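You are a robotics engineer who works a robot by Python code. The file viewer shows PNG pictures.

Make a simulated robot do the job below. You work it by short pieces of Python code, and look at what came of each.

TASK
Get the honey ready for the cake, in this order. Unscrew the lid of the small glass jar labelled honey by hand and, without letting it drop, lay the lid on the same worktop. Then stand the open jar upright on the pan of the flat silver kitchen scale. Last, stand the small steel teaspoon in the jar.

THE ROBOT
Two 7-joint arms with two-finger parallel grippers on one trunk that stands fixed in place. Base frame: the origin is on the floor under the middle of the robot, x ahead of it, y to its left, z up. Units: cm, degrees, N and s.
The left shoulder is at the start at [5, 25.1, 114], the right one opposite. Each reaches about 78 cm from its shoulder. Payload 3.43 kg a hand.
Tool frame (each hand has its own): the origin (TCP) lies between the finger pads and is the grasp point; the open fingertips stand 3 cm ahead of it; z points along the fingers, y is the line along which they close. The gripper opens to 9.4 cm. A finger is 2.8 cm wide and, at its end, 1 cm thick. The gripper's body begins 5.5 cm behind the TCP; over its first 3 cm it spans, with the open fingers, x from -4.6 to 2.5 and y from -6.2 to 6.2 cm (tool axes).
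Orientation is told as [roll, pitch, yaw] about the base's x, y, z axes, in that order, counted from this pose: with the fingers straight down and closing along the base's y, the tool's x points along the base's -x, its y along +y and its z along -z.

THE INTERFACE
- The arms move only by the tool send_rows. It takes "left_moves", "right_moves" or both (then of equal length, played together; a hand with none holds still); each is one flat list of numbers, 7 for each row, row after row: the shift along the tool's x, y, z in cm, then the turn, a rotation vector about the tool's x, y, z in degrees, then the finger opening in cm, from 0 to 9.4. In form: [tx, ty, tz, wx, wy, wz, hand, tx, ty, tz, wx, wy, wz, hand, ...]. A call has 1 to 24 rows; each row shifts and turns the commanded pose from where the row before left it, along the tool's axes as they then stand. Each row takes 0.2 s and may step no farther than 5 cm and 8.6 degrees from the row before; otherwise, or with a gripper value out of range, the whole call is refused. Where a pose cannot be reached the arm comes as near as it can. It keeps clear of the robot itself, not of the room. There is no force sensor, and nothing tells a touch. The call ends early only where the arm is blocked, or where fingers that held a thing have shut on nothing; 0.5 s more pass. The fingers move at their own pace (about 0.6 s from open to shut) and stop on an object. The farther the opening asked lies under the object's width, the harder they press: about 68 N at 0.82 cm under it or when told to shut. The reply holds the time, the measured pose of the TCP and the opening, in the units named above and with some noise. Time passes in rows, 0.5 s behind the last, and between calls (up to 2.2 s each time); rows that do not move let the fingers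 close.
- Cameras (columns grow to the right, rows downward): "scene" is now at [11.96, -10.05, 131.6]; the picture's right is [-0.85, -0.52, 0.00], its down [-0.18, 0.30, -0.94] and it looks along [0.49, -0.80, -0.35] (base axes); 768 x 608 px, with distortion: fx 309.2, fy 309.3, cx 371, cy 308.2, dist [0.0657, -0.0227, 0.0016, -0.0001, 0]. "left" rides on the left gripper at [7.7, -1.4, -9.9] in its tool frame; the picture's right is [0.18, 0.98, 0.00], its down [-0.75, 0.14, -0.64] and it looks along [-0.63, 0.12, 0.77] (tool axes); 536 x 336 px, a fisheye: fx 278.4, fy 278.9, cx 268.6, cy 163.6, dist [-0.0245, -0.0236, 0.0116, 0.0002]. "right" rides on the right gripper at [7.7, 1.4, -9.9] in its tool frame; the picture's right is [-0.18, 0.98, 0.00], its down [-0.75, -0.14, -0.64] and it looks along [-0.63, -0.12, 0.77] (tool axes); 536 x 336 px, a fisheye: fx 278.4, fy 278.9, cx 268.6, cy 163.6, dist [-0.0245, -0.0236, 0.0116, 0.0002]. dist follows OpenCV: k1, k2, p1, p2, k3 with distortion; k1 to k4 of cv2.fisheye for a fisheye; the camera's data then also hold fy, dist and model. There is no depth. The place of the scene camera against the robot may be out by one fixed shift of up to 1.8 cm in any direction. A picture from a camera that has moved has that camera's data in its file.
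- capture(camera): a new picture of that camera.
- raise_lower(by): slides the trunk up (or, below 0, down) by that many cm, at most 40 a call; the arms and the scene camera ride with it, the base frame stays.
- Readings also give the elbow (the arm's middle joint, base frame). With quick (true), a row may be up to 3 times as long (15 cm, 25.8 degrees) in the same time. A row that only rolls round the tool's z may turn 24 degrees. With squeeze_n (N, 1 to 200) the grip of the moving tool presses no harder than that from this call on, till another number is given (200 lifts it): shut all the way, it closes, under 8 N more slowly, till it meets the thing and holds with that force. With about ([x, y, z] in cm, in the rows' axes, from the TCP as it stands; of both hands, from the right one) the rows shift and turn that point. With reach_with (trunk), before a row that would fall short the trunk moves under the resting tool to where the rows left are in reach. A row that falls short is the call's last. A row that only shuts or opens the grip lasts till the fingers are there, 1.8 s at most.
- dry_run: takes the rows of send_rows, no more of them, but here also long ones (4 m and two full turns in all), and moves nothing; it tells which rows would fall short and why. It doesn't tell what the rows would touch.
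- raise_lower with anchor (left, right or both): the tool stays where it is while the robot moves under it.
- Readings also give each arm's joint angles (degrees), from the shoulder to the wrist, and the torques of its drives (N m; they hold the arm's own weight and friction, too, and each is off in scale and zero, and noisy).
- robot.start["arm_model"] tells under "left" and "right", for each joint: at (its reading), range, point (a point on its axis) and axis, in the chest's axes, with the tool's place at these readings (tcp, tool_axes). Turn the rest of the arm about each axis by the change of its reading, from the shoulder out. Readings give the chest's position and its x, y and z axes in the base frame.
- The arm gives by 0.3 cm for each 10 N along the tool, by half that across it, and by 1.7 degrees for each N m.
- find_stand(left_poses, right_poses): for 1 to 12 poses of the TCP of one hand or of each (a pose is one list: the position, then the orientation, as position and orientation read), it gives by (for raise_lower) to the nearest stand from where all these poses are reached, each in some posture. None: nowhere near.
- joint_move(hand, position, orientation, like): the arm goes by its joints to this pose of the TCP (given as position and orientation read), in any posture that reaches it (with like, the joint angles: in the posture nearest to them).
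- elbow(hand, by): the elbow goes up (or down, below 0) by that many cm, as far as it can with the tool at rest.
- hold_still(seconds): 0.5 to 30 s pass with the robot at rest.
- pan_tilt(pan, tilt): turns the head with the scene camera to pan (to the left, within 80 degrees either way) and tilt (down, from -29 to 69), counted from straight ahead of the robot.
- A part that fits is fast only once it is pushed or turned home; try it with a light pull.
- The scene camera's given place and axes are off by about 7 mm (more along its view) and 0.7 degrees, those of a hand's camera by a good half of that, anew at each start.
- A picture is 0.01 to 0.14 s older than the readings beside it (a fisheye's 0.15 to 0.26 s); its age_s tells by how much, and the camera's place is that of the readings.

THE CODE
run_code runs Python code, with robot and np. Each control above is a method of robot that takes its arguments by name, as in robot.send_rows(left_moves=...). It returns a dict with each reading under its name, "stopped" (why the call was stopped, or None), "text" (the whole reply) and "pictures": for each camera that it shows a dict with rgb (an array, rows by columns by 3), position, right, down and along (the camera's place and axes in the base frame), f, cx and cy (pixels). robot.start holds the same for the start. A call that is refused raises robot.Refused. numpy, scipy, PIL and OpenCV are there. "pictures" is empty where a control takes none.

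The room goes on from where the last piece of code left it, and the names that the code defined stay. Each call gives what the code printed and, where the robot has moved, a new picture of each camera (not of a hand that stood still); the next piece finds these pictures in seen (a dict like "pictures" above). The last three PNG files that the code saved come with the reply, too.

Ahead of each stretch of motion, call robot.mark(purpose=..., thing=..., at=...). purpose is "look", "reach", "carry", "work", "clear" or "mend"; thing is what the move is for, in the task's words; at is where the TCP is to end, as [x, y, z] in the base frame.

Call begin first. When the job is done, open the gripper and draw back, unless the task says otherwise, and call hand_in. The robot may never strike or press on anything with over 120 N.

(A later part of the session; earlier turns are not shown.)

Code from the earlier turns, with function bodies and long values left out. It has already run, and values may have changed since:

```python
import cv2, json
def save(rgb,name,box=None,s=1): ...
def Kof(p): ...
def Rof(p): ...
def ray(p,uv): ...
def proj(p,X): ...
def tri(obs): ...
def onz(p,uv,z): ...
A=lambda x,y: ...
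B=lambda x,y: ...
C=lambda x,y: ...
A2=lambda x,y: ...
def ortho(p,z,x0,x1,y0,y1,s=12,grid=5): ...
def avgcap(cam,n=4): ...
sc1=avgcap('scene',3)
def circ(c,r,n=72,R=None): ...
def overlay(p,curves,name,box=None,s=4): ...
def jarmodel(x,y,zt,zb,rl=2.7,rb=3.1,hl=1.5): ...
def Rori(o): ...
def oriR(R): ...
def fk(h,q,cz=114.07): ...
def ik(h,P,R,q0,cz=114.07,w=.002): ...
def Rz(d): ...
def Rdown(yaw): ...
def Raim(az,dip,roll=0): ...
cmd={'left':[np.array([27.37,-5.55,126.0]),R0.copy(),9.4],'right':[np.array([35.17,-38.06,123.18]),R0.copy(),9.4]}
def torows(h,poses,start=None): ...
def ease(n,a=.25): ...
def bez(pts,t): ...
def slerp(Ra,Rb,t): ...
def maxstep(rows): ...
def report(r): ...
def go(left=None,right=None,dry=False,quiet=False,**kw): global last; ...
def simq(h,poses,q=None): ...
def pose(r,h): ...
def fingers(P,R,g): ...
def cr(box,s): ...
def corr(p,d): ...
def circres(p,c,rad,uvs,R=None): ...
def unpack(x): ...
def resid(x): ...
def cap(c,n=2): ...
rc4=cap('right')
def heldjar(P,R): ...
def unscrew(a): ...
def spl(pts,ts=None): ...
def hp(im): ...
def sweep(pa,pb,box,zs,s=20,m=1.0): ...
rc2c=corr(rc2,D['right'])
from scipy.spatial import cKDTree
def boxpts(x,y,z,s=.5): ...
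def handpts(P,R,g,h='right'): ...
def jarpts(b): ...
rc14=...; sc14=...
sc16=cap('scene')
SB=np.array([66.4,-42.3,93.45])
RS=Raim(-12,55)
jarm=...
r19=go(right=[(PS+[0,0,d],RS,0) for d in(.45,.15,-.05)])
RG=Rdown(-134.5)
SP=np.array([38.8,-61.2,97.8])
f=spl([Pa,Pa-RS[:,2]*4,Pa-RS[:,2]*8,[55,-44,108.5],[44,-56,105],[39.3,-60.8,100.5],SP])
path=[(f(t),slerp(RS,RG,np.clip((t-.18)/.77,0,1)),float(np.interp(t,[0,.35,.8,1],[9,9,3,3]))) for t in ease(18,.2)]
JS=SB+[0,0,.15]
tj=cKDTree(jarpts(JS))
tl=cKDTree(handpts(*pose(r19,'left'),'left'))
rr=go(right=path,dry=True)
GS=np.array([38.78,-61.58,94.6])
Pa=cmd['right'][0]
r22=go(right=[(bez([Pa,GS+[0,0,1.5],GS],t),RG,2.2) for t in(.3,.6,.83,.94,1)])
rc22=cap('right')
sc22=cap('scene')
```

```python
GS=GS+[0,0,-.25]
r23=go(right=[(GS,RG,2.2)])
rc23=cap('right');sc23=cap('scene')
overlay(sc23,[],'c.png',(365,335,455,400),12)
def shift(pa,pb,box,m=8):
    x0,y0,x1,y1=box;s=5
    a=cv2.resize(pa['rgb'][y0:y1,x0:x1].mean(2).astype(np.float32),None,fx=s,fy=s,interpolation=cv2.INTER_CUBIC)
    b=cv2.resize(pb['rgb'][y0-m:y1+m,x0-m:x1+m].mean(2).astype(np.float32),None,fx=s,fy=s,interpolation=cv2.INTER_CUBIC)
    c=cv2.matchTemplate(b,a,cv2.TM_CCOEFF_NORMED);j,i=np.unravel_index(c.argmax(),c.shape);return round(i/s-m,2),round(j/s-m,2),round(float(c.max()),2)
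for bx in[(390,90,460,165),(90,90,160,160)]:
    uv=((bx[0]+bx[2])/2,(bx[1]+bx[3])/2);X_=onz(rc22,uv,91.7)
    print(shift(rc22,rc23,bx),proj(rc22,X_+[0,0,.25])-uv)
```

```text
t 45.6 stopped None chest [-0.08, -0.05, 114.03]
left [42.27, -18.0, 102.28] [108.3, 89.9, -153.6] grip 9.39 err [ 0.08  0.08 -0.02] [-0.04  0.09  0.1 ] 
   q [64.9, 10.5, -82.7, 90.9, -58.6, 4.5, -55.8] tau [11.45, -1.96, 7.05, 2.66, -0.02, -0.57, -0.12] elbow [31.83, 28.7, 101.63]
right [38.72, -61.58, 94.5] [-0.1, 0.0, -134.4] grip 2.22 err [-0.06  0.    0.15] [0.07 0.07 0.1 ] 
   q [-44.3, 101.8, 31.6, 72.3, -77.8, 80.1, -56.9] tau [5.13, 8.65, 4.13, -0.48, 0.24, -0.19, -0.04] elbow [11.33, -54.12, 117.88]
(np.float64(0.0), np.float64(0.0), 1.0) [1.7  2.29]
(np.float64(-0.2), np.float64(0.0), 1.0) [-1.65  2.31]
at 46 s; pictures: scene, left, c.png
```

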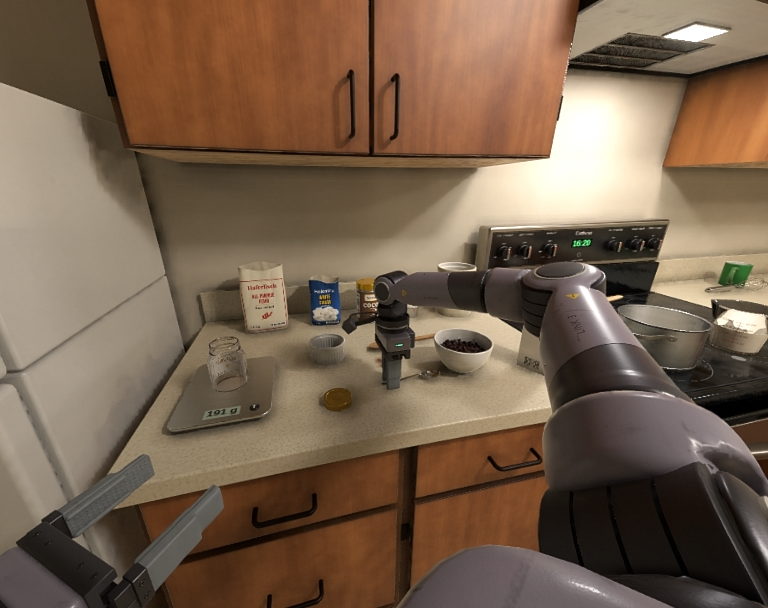

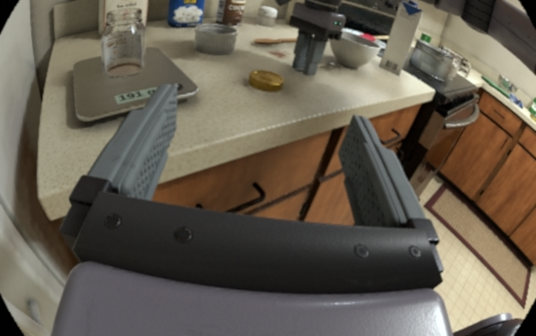

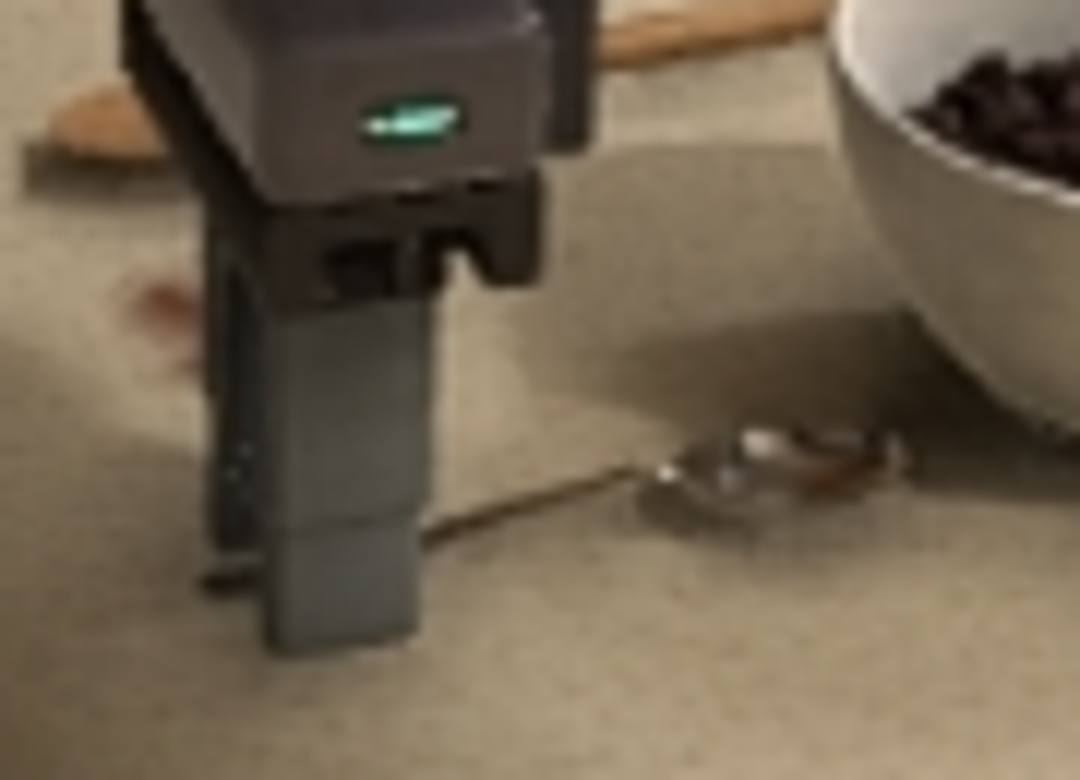

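```python
r24=go(right=[(GS,RG,0)],squeeze_n=30)
rc24=cap('right');sc24=cap('scene')
overlay(rc24,[],'b.png',(170,30,370,240),5)
overlay(sc24,[],'c.png',(365,335,455,400),12)
```

```text
t 47.0 stopped None chest [-0.07, -0.04, 114.02]
left [42.06, -18.0, 102.36] [104.8, 89.9, -157.1] grip 9.39 err [-0.13  0.08  0.06] [-0.04  0.09  0.1 ] 
   q [65.0, 10.6, -82.8, 91.0, -58.5, 4.4, -55.8] tau [12.13, -1.67, 7.1, 2.51, 0.02, -0.59, -0.06] elbow [31.83, 28.7, 101.63]
right [38.65, -61.48, 94.49] [-0.1, 0.0, -134.4] grip 0.82 err [-0.13  0.1   0.14] [0.07 0.07 0.1 ] 
   q [-44.2, 101.8, 31.6, 72.5, -77.9, 80.1, -56.8] tau [5.84, 8.22, 4.86, -0.7, 0.05, -0.25, -0.01] elbow [11.33, -54.12, 117.88]
at 47 s; pictures: scene, right, left, b.png, c.png
```

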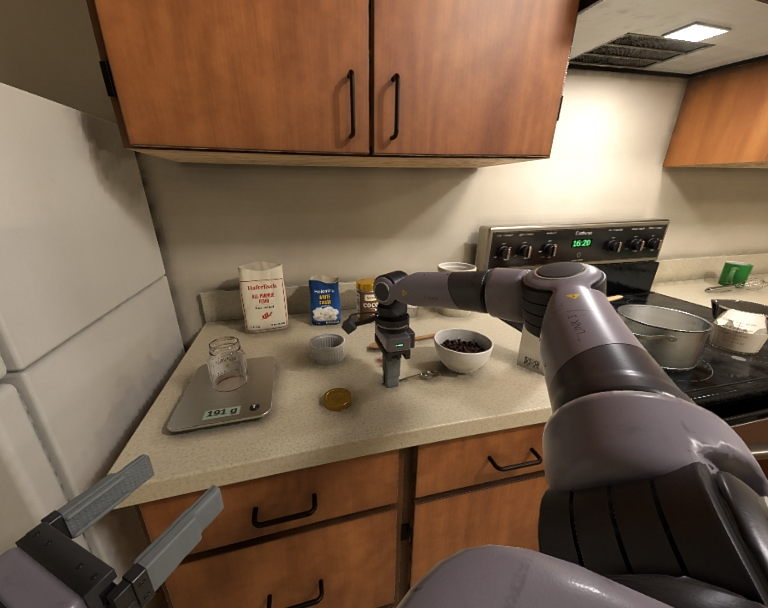

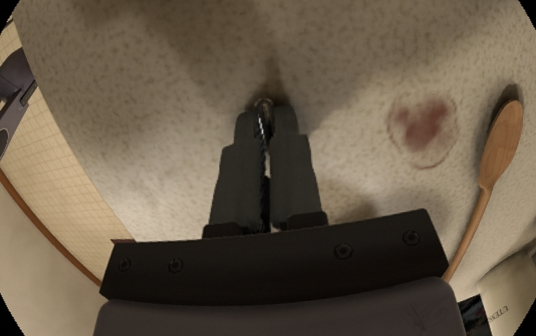

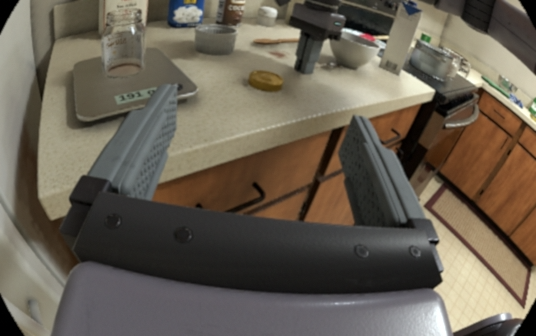

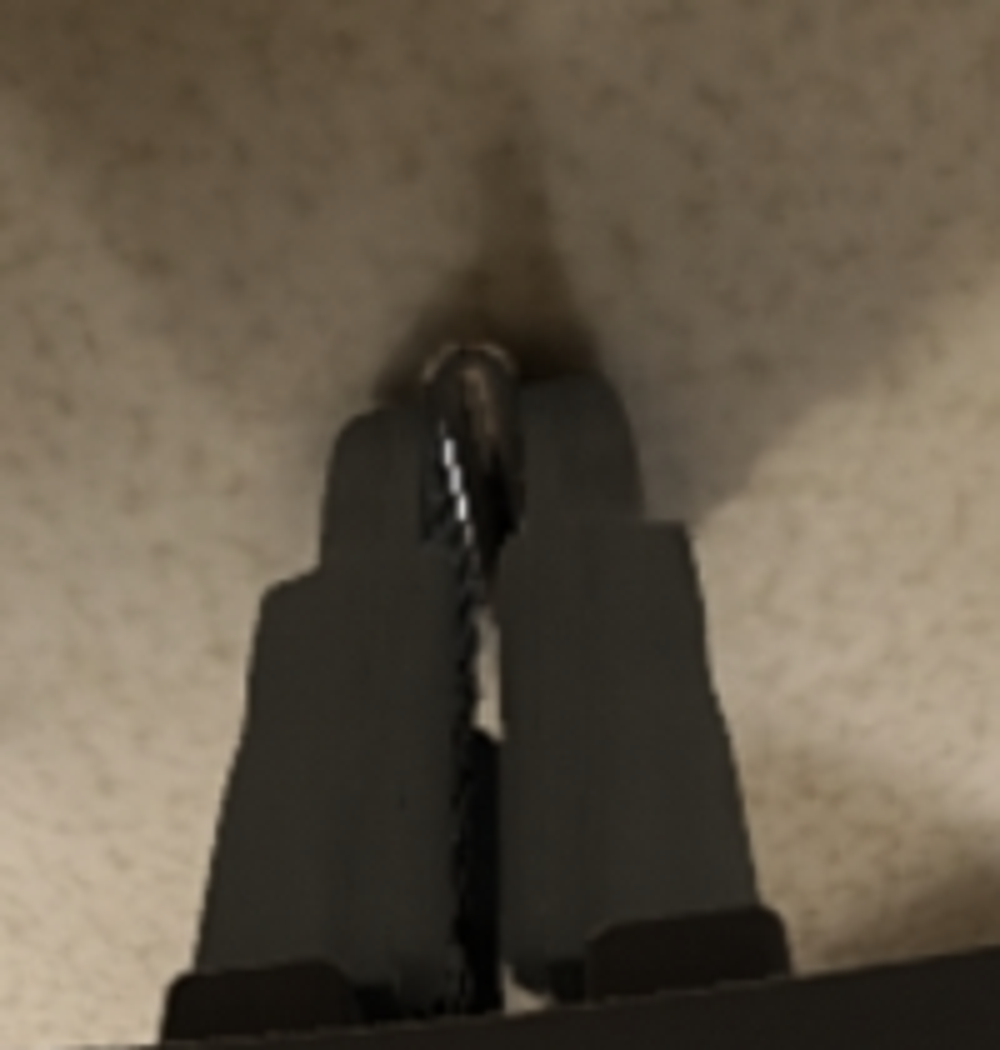

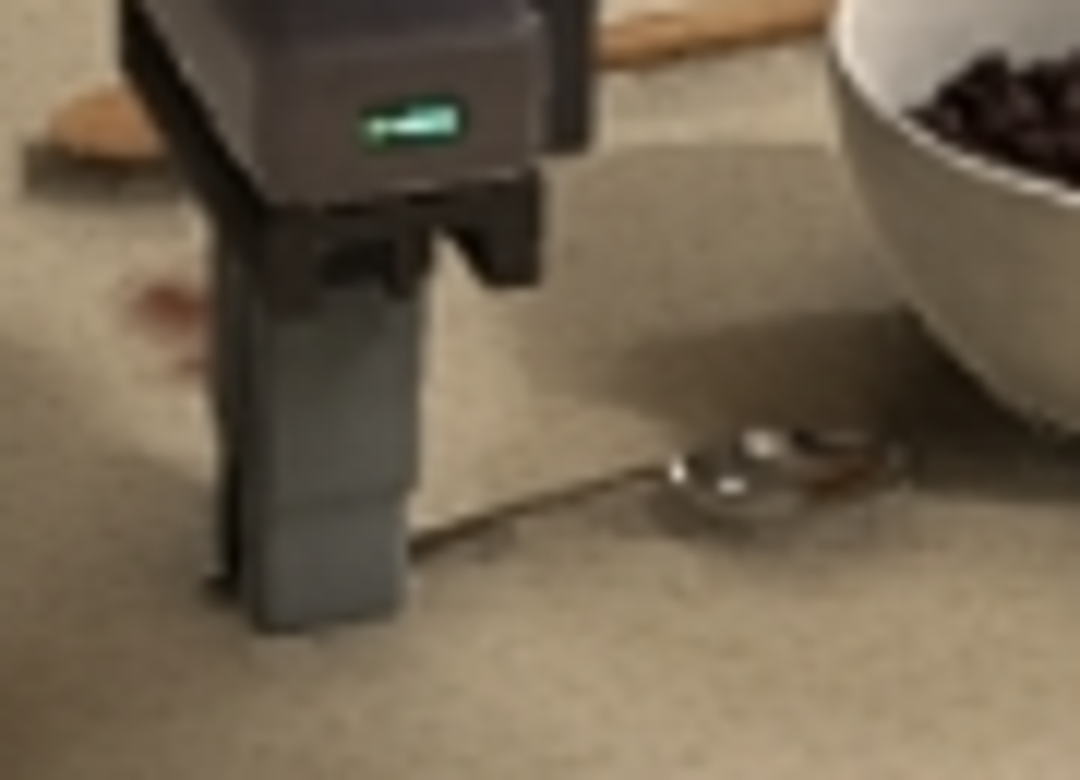

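```python
robot.mark(purpose='carry',thing='small steel teaspoon, into the honey jar',at=[64.5,-42,105.8])
r25=go(right=[(GS+[.1*d,.1*d,d],RG,0) for d in(.4,1.3,2.5)])
rc25=cap('right');sc25=cap('scene');lc25=cap('left')
SPN=np.array([[1.8,0,2.6],[.3,0,2.75],[-2,0,2.45],[-6,0,1.7],[-6.9,0,1.85],[-8.8,0,2.85],[-11,0,2.1]])
t_=np.linspace(0,2*np.pi,30);BWL=np.c_[-8.95+2.05*np.cos(t_),1.3*np.sin(t_),2.0-.12*np.cos(t_)]
def spoon(P,R,g=0): return [P+SPN@R.T,P+BWL@R.T]
overlay(sc25,spoon(*pose(r25,'right')),'a.png',(365,325,455,395),12)
overlay(lc25,spoon(*pose(r25,'right')),'b.png',(280,25,370,90),12)
```

```text
t 48.1 stopped None chest [-0.04, -0.09, 114.02]
left [42.08, -18.04, 102.35] [92.2, 89.9, -169.9] grip 9.39 err [-0.11  0.04  0.05] [-0.02  0.1  -0.1 ] 
   q [65.0, 10.6, -82.8, 91.0, -58.5, 4.4, -55.8] tau [11.97, -2.04, 7.01, 2.54, 0.06, -0.69, -0.07] elbow [32.08, 28.75, 101.82]
right [38.81, -61.35, 96.81] [0.1, 0.0, -134.4] grip 0.82 err [-0.22 -0.02 -0.04] [-0.07 -0.07  0.1 ] 
   q [-40.7, 102.0, 32.0, 72.7, -78.6, 83.8, -56.4] tau [6.43, 10.02, 5.76, -1.14, 0.07, 0.0, 0.03] elbow [10.9, -53.88, 118.52]
at 48 s; pictures: scene, right, left, a.png, b.png
```

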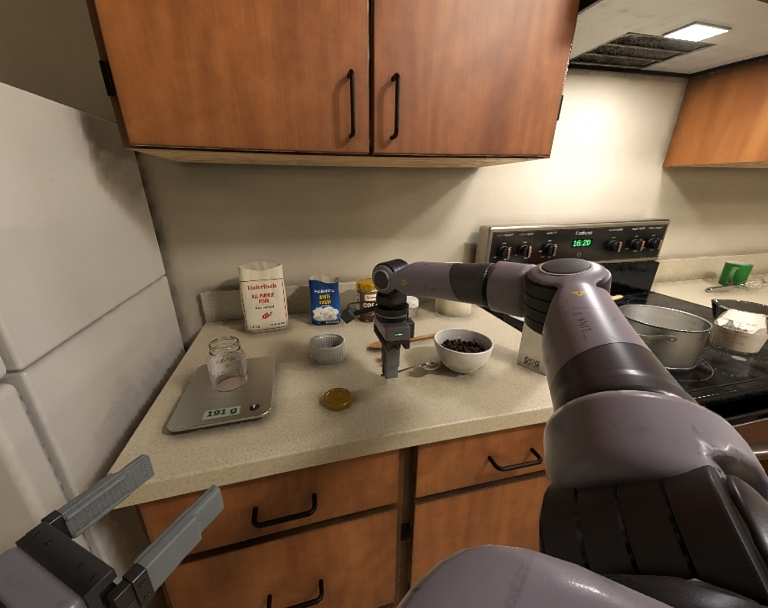

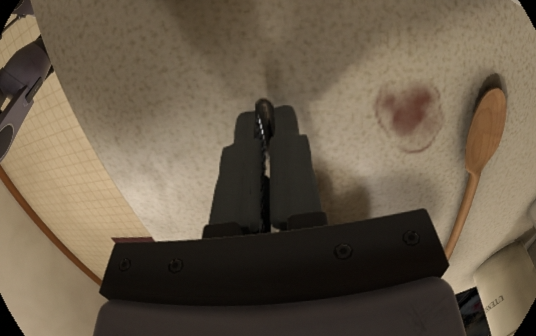

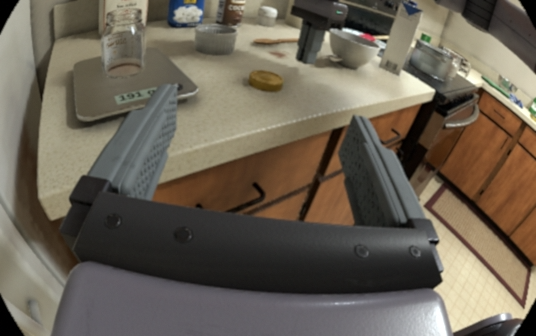

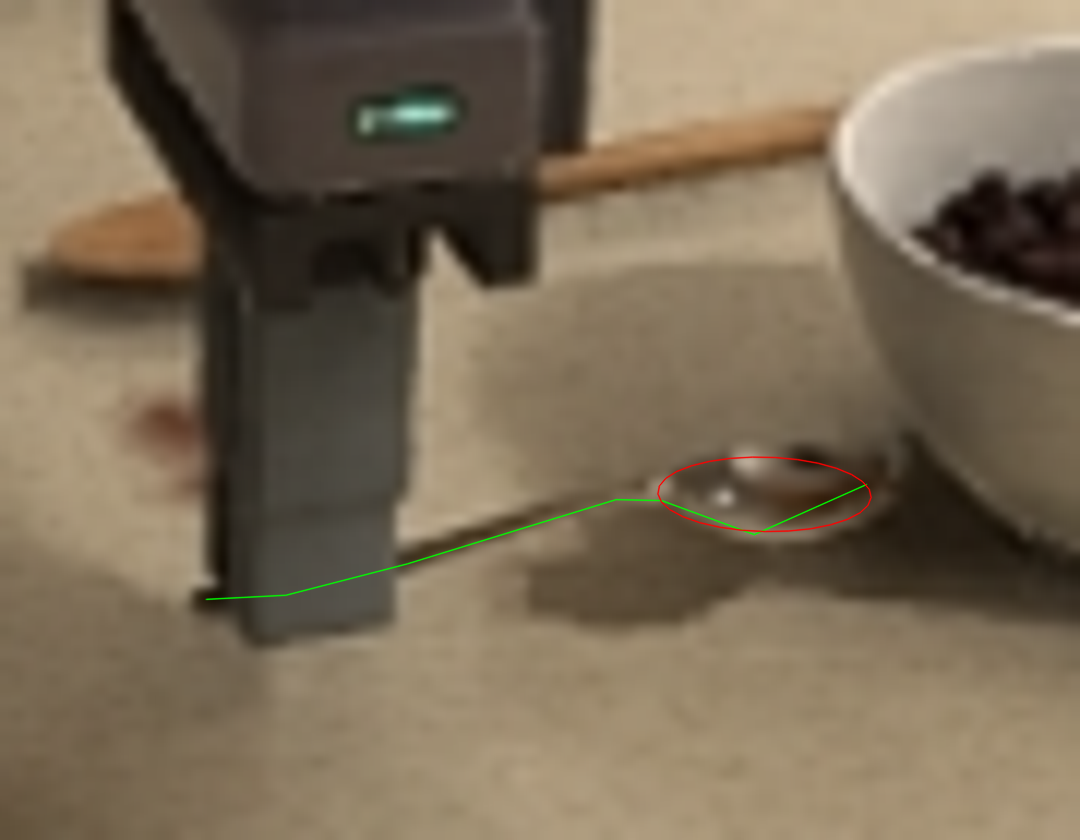

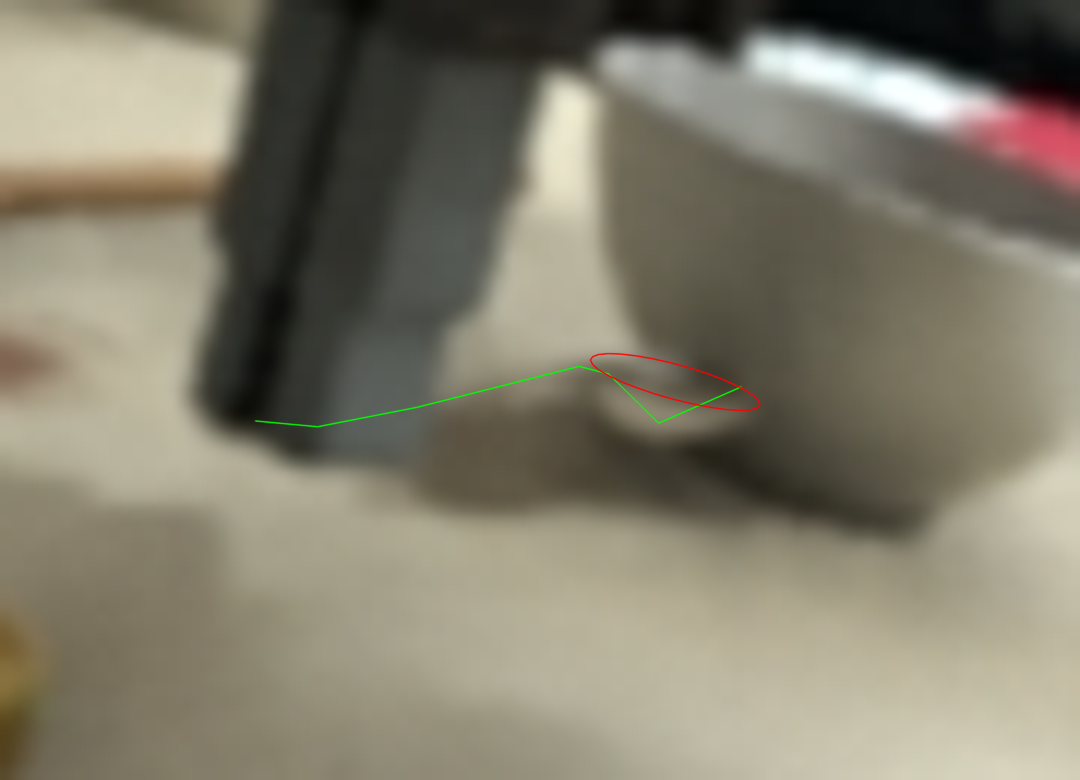

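```python
SPN=np.array([[1.9,0,2.6],[.3,0,2.7],[-2,0,2.35],[-6.1,0,1.5],[-7,0,1.65],[-9.1,0,2.8],[-11.5,0,1.9]])
BWL=np.c_[-9.25+2.25*np.cos(t_),1.35*np.sin(t_),1.8-.12*np.cos(t_)]
M=np.array([66.35,-42.35,102.8]);RI=Raim(10,8);u=np.array([np.cos(np.radians(10)),np.sin(np.radians(10)),0])
PI=M+[0,0,1.2]-.4*u-RI@SPN[-1]
Pa=cmd['right'][0]
f=spl([Pa,Pa+[2.5,2.5,7],[50,-52,113],PI+[-5,-2.2,1.2],PI])
path=[(f(t),slerp(RG,RI,np.clip((t-.05)/.9,0,1)),0) for t in ease(19,.2)]
print(PI);print(np.array([spoon(*p)[0][-1] for p in path]))
print(simq('right',path)[::3])
rr=go(right=path+[(PI-[0,0,10],Raim(10,14),0)],dry=True);print(maxstep(torows('right',path)))
if 'every row is in reach' in rr['text']:
    r26=go(right=path)
    rc26=cap('right');sc26=cap('scene');lc26=cap('left')
    m=spoon(*pose(r26,'right'))+jarm(JS)[:1]
    overlay(sc26,m,'a.png',(170,250,300,400),7)
    overlay(lc26,m,'b.png',(70,0,190,100),9)
```

```text
[ 65.68 -42.47 115.65]
[[ 31.13 -69.34  95.65]
 [ 31.49 -68.95  96.96]
 [ 32.05 -68.01  97.97]
 [ 32.97 -66.71  99.07]
 [ 34.15 -65.26  99.99]
 [ 35.66 -63.65 100.89]
 [ 37.47 -61.88 101.76]
 [ 39.51 -60.03 102.55]
 [ 41.74 -58.11 103.19]
 [ 44.09 -56.18 103.64]
 [ 46.59 -54.2  104.  ]
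 [ 49.28 -52.13 104.44]
 [ 52.15 -50.05 104.86]
 [ 55.14 -48.02 105.18]
 [ 58.22 -46.13 105.3 ]
 [ 61.38 -44.44 105.12]
 [ 64.03 -43.19 104.67]
 [ 65.3  -42.67 104.25]
 [ 65.96 -42.42 104.  ]]
[[-40.64 103.09  32.37  72.02 -77.76  84.62 -56.24   0.    11.34 -53.86 118.82]
 [-33.34 100.8   36.61  74.08 -76.12  86.68 -51.13   0.    10.04 -54.12 118.77]
 [-29.07  99.15  41.55  77.65 -71.44  79.51 -41.75   0.     9.24 -54.28 118.57]
 [-30.18 100.22  44.19  82.05 -67.1   63.06 -31.75   0.     9.58 -54.15 119.04]
 [-35.58 104.    44.81  86.55 -66.01  38.94 -20.59   0.    11.13 -53.65 120.16]
 [-40.83 115.35  35.77  86.6  -70.45   6.07  -1.49   0.    15.24 -51.51 123.39]
 [-46.83 125.08  31.42  81.06 -62.3   -7.38  -0.56   0.    19.26 -48.87 125.06]]
{'right_moves': (20, np.float64(10.0), np.float64(6.02))}
every row is in reach
(19, np.float64(2.64), np.float64(6.02))
t 52.4 stopped None chest [-0.03, -0.1, 113.99]
left [42.09, -18.05, 102.34] [82.8, 89.8, -179.1] grip 9.39 err [-0.1   0.03  0.04] [-0.   0.2  0.1] 
   q [65.1, 10.6, -82.9, 91.0, -58.5, 4.3, -55.7] tau [11.63, -1.61, 7.44, 2.52, 0.05, -0.56, -0.12] elbow [32.12, 28.77, 102.01]
right [65.8, -42.48, 115.41] [-1.1, 81.9, -171.3] grip 0.81 err [ 0.12 -0.01 -0.24] [ 0.14  0.12 -0.21] 
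   q [-43.7, 129.0, 23.6, 81.1, -66.7, -11.6, 9.3] tau [11.86, 6.32, 5.79, -3.21, 0.09, -1.01, -0.08] elbow [19.71, -47.74, 126.92]
at 52 s; pictures: scene, right, left, a.png, b.png
```

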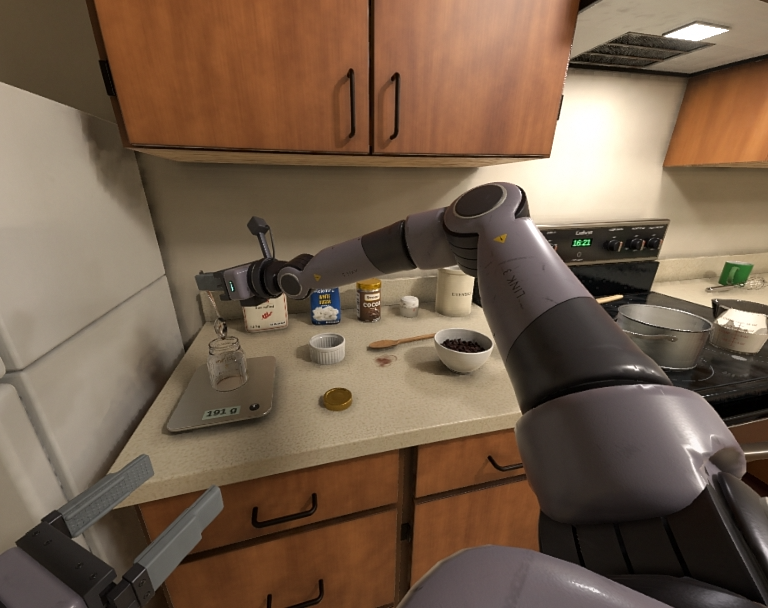

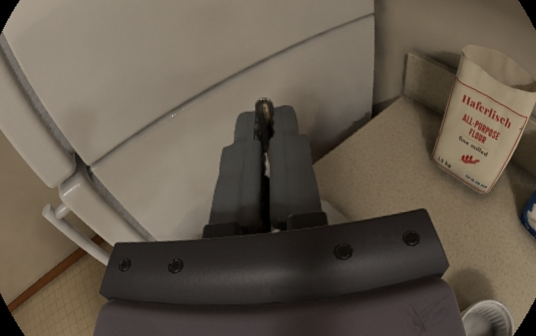

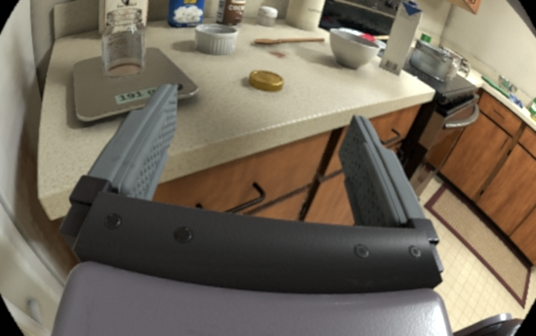

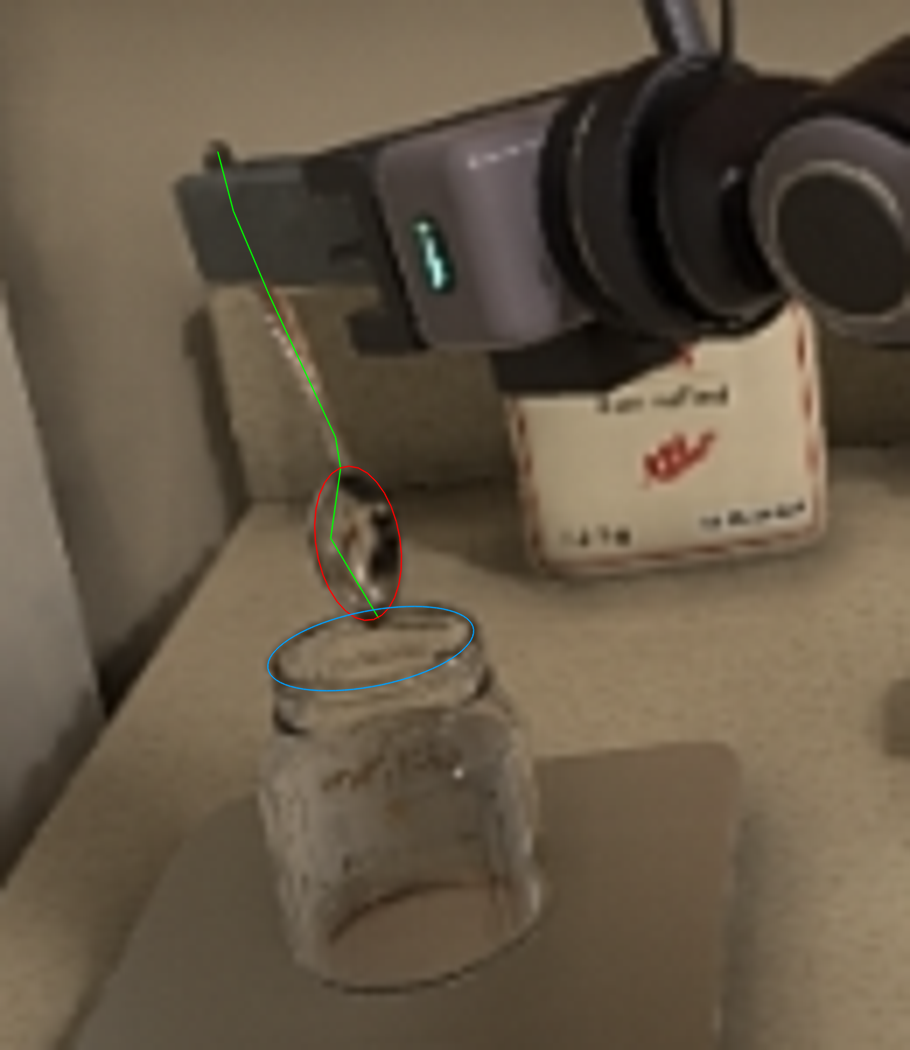

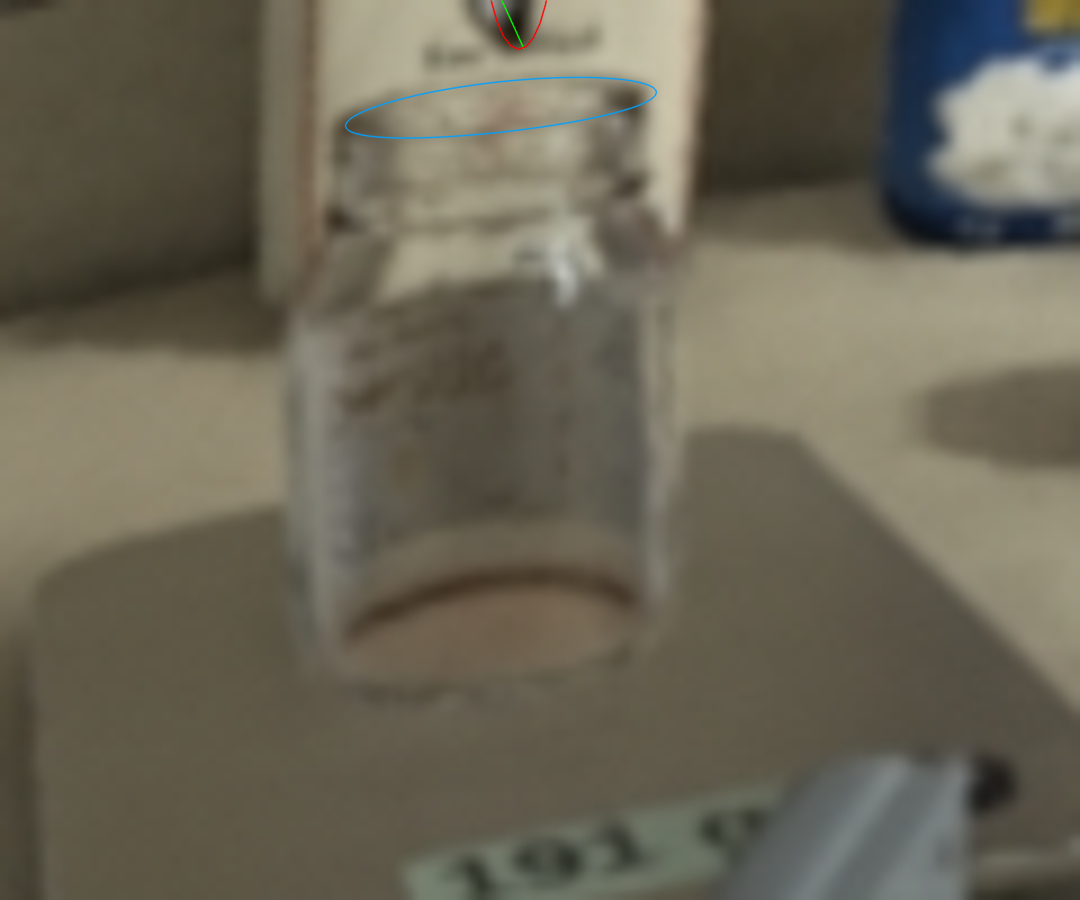

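```python
T0=cmd['right'][0]+RI@SPN[-1];T1=np.array([M[0],M[1],94.55])-1.9*u
def ins(t):
    R=Raim(10,8+8*t);T=bez([T0,T0-[0,0,6]-.1*u,T1],t);return (T-R@SPN[-1],R,0)
path=[ins(t) for t in ease(8)]
def dense(a): return np.vstack([np.linspace(p,q,8) for p,q in zip(a,a[1:])])
for p in path:
    X_=np.vstack([dense(c_) for c_ in spoon(*p)]);X_=X_[X_[:,2]<102.9]
    rin=np.interp(X_[:,2],[94,94.6,99.3,101,103],[2.7,3.15,3.15,2.2,2.2])
    print(p[0],(rin-np.linalg.norm(X_[:,:2]-M[:2],axis=1)).min().round(2) if len(X_) else None,tj.query(handpts(p[0],p[1],.85))[0].min().round(2))
r27=go(right=path)
sc27=cap('scene');lc27=cap('left')
m=spoon(*pose(r27,'right'))+jarm(JS)[:1]
overlay(sc27,m,'a.png',(170,290,300,440),7)
overlay(lc27,m,'b.png',(70,0,190,110),9)
```

```text
[ 65.76 -42.45 114.94] None 9.35
[ 65.91 -42.43 113.39] 0.98 8.09
[ 66.01 -42.41 111.78] 0.82 6.75
[ 66.06 -42.4  110.28] 0.79 5.19
[ 66.05 -42.4  108.89] 1.14 3.75
[ 65.98 -42.42 107.62] 1.48 2.42
[ 65.87 -42.44 106.57] 1.26 1.35
[ 65.8  -42.45 106.13] 1.15 0.93
t 54.2 stopped None chest [0.07, 0.07, 113.94]
left [42.1, -18.02, 102.33] [85.0, 90.0, -176.9] grip 9.39 err [-0.09  0.06  0.03] [0.  0.  0.1] 
   q [65.2, 10.7, -82.9, 91.1, -58.5, 4.3, -55.7] tau [11.81, -2.26, 7.37, 2.57, 0.07, -0.58, -0.09] elbow [32.12, 28.77, 102.01]
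right [65.84, -42.46, 105.93] [0.1, 74.2, -170.1] grip 0.81 err [ 0.04 -0.01 -0.2 ] [ 0.01 -0.2  -0.2 ] 
   q [-53.1, 131.3, 21.3, 79.9, -66.4, -14.7, 10.0] tau [12.32, 4.87, 5.13, -3.32, -0.11, -0.99, 0.06] elbow [22.07, -47.02, 125.05]
at 54 s; pictures: scene, right, a.png, b.png
```

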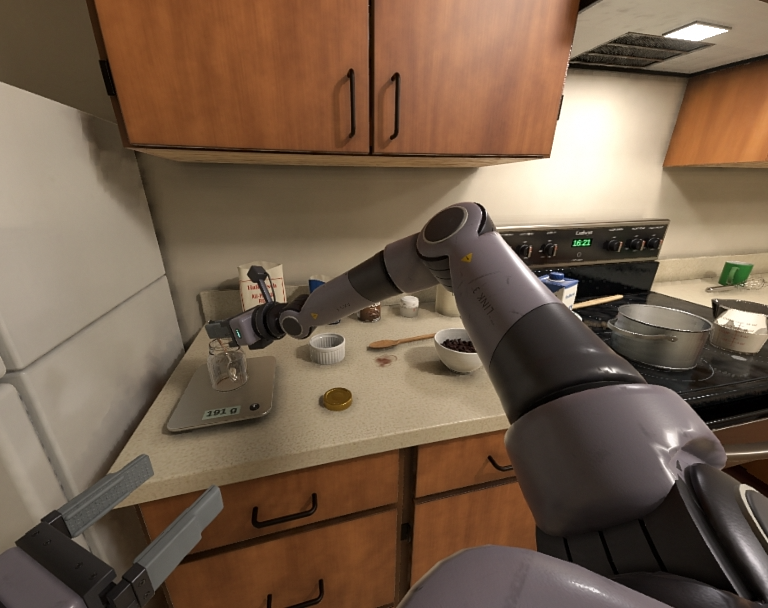

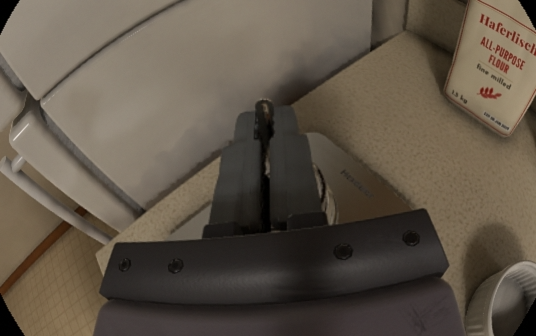

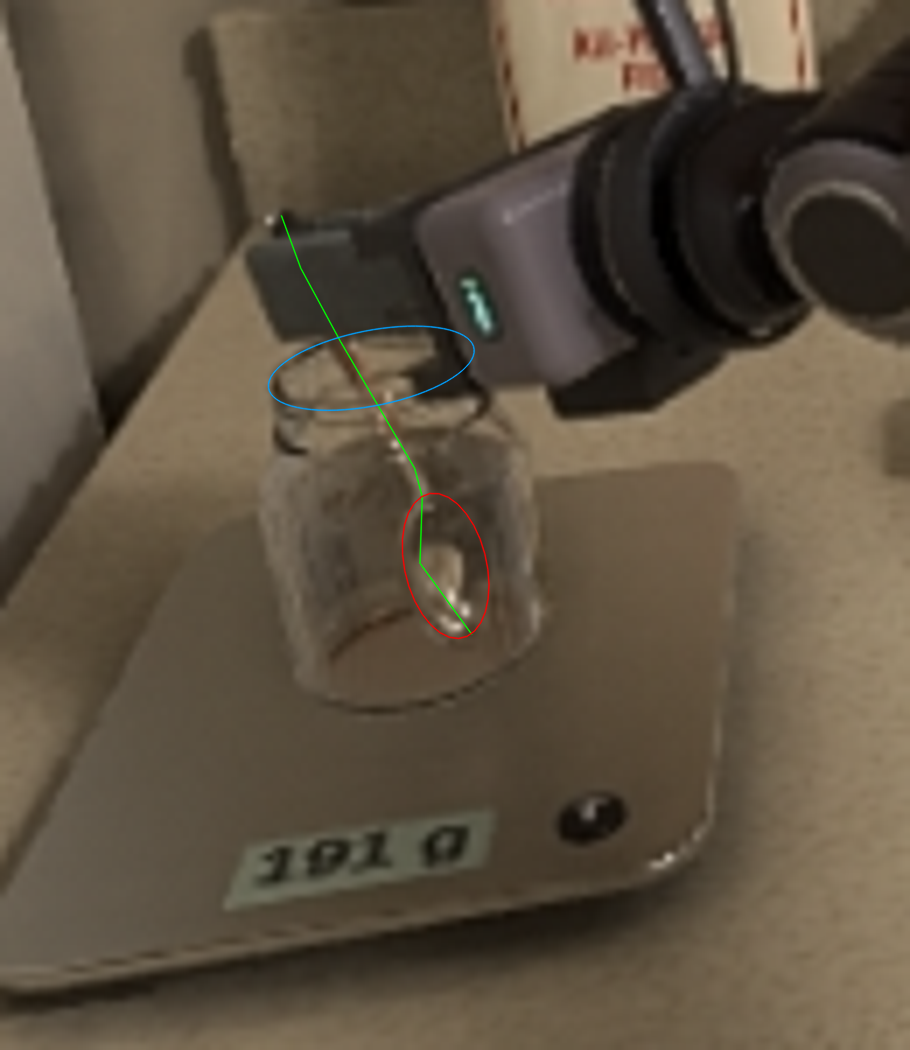

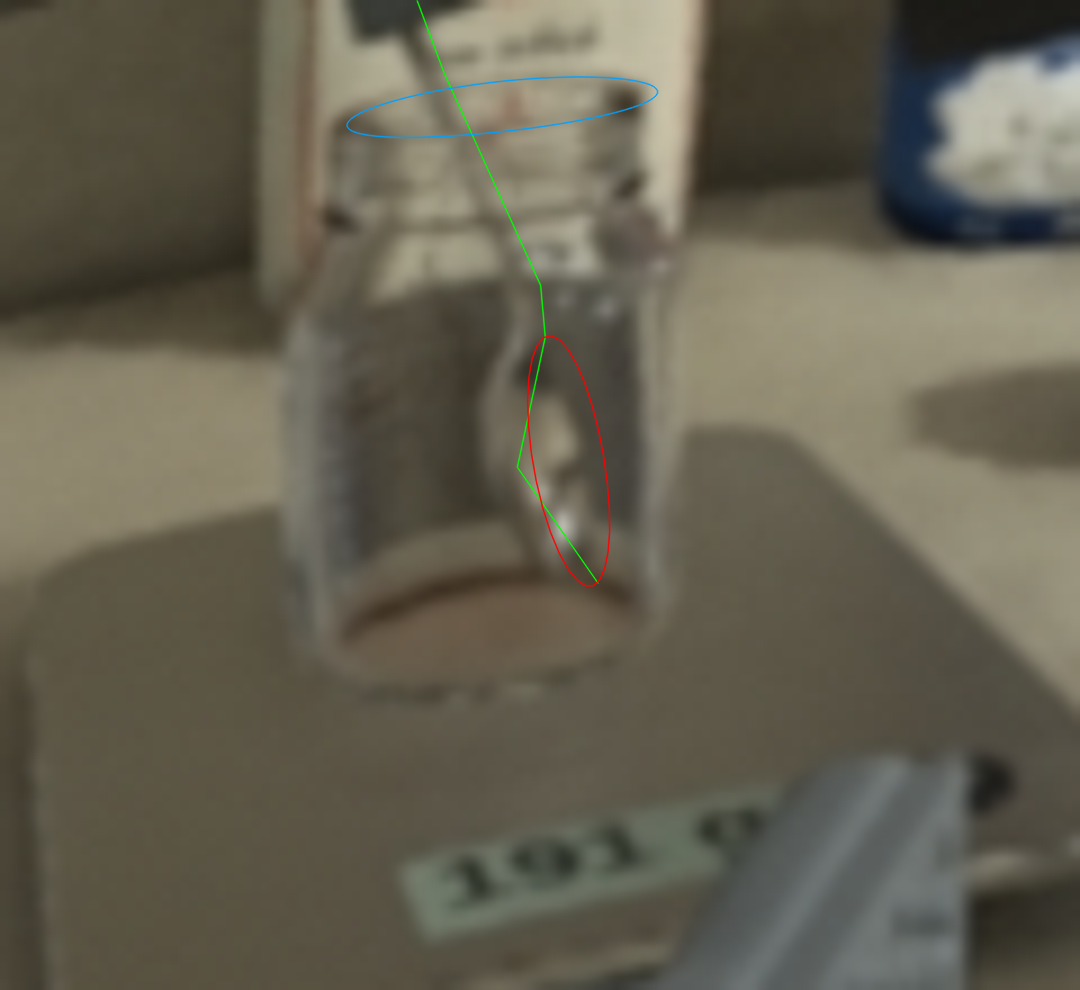

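```python
pp=[]
for k in(.55,1):
    R=Raim(10,16+1.5*k);pp.append((T1-[0,0,.45*k]-.1*k*u-R@SPN[-1],R,0))
r28=go(right=pp)
sc28=cap('scene');lc28=cap('left')
overlay(sc28,[],'a.png',(170,290,300,440),7)
overlay(lc28,[],'b.png',(70,0,190,110),9)
```

```text
t 55.0 stopped None chest [0.06, 0.08, 113.94]
left [42.08, -18.03, 102.34] [94.2, 90.0, -167.8] grip 9.39 err [-0.11  0.05  0.04] [-0.  0. -0.] 
   q [65.2, 10.6, -83.0, 91.1, -58.5, 4.3, -55.6] tau [12.06, -1.99, 7.22, 2.65, 0.01, -0.62, -0.06] elbow [31.72, 28.55, 101.95]
right [66.04, -42.32, 105.62] [0.1, 72.5, -170.0] grip 0.81 err [ 0.04  0.09 -0.02] [-0.03 -0.01 -0.1 ] 
   q [-54.0, 131.4, 22.9, 78.7, -69.4, -11.9, 12.6] tau [11.98, 5.07, 5.12, -3.4, 0.0, -0.78, 0.01] elbow [22.61, -46.81, 124.25]
at 55 s; pictures: scene, right, left, a.png, b.png
```

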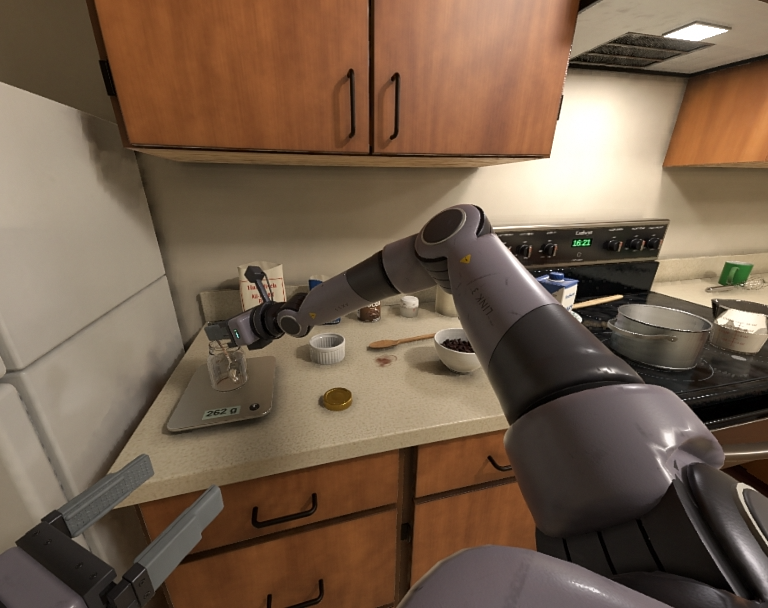

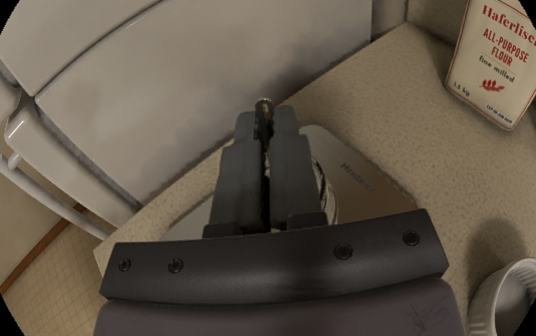

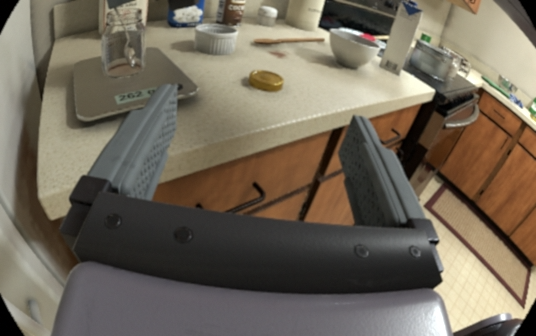

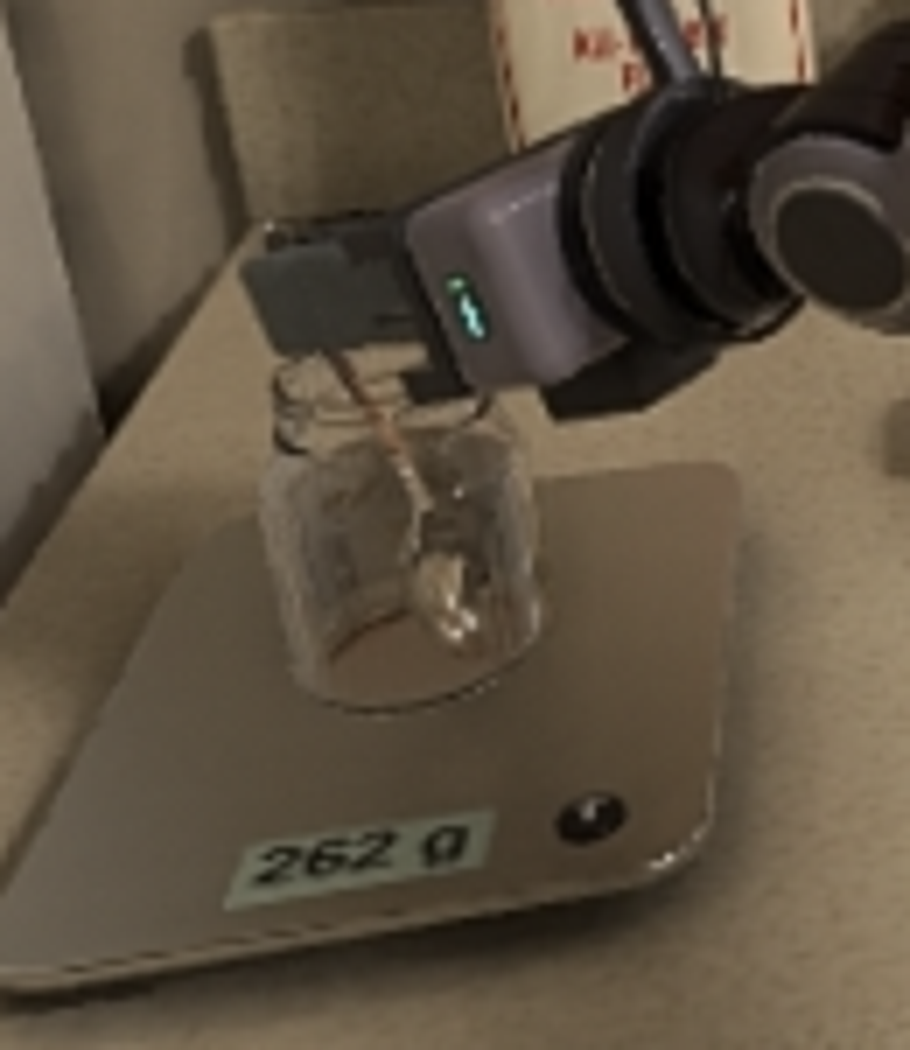

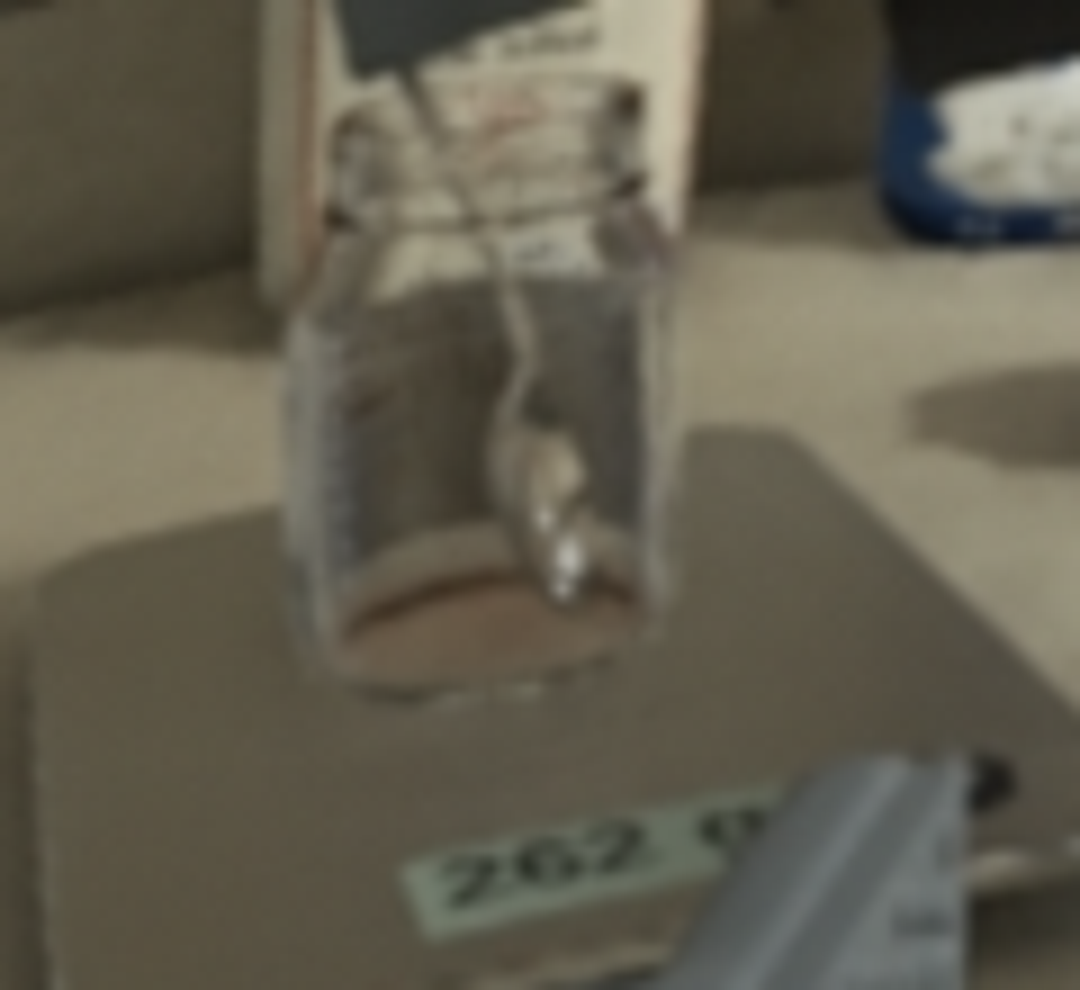

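```python
Pa,Ra,_=cmd['right'];PE=Pa-Ra[:,2]*14+[0,0,3]
robot.mark(purpose='clear',thing='small steel teaspoon',at=list(PE))
r29=go(right=[(Pa,Ra,4.5)])
if r29['right_grip_width']>3.5:
    r30=go(right=[(Pa+(PE-Pa)*t,Ra,4.5+4.9*t) for t in ease(7,.3)])
sc30=cap('scene');lc30=cap('left');rc30=cap('right')
overlay(sc30,jarm(JS)[:1],'a.png',(170,290,300,440),7)
overlay(rc30,[],'b.png',(150,0,390,230),4)
save(np.vstack([sc1['rgb'][250:450,150:600],sc30['rgb'][250:450,150:600]]),'c.png',None,3)
```

```text
t 55.8 stopped None chest [0.06, 0.07, 113.94]
left [42.08, -18.03, 102.34] [91.2, 89.8, -170.8] grip 9.39 err [-0.11  0.05  0.04] [-0.03  0.2  -0.  ] 
   q [65.2, 10.6, -82.9, 91.1, -58.5, 4.3, -55.6] tau [12.09, -1.73, 7.38, 2.56, 0.01, -0.64, -0.13] elbow [32.0, 28.64, 101.9]
right [66.05, -42.32, 105.62] [0.1, 72.5, -170.0] grip 4.52 err [ 0.05  0.09 -0.02] [-0.03 -0.01 -0.1 ] 
   q [-54.0, 131.4, 22.9, 78.7, -69.4, -11.8, 12.6] tau [11.84, 5.23, 4.99, -3.25, 0.02, -0.98, 0.0] elbow [22.61, -46.81, 124.25]
t 57.6 stopped None chest [0.05, 0.06, 113.94]
left [42.07, -18.04, 102.34] [93.6, 89.9, -168.4] grip 9.39 err [-0.12  0.04  0.04] [-0.02  0.1   0.  ] 
   q [65.2, 10.6, -82.9, 91.0, -58.5, 4.3, -55.7] tau [12.41, -1.47, 7.07, 2.82, 0.04, -0.68, -0.03] elbow [32.31, 28.49, 101.54]
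right [52.79, -44.76, 112.51] [0.3, 72.7, -170.1] grip 9.34 err [-0.06 -0.03 -0.34] [-0.05 -0.21 -0.39] 
   q [-5.0, 121.7, -11.7, 107.7, -60.3, -6.5, -2.3] tau [7.26, 9.77, 5.55, -2.54, 0.07, -1.03, 0.03] elbow [8.32, -50.9, 129.49]
at 58 s; pictures: scene, right, a.png, b.png, c.png
```

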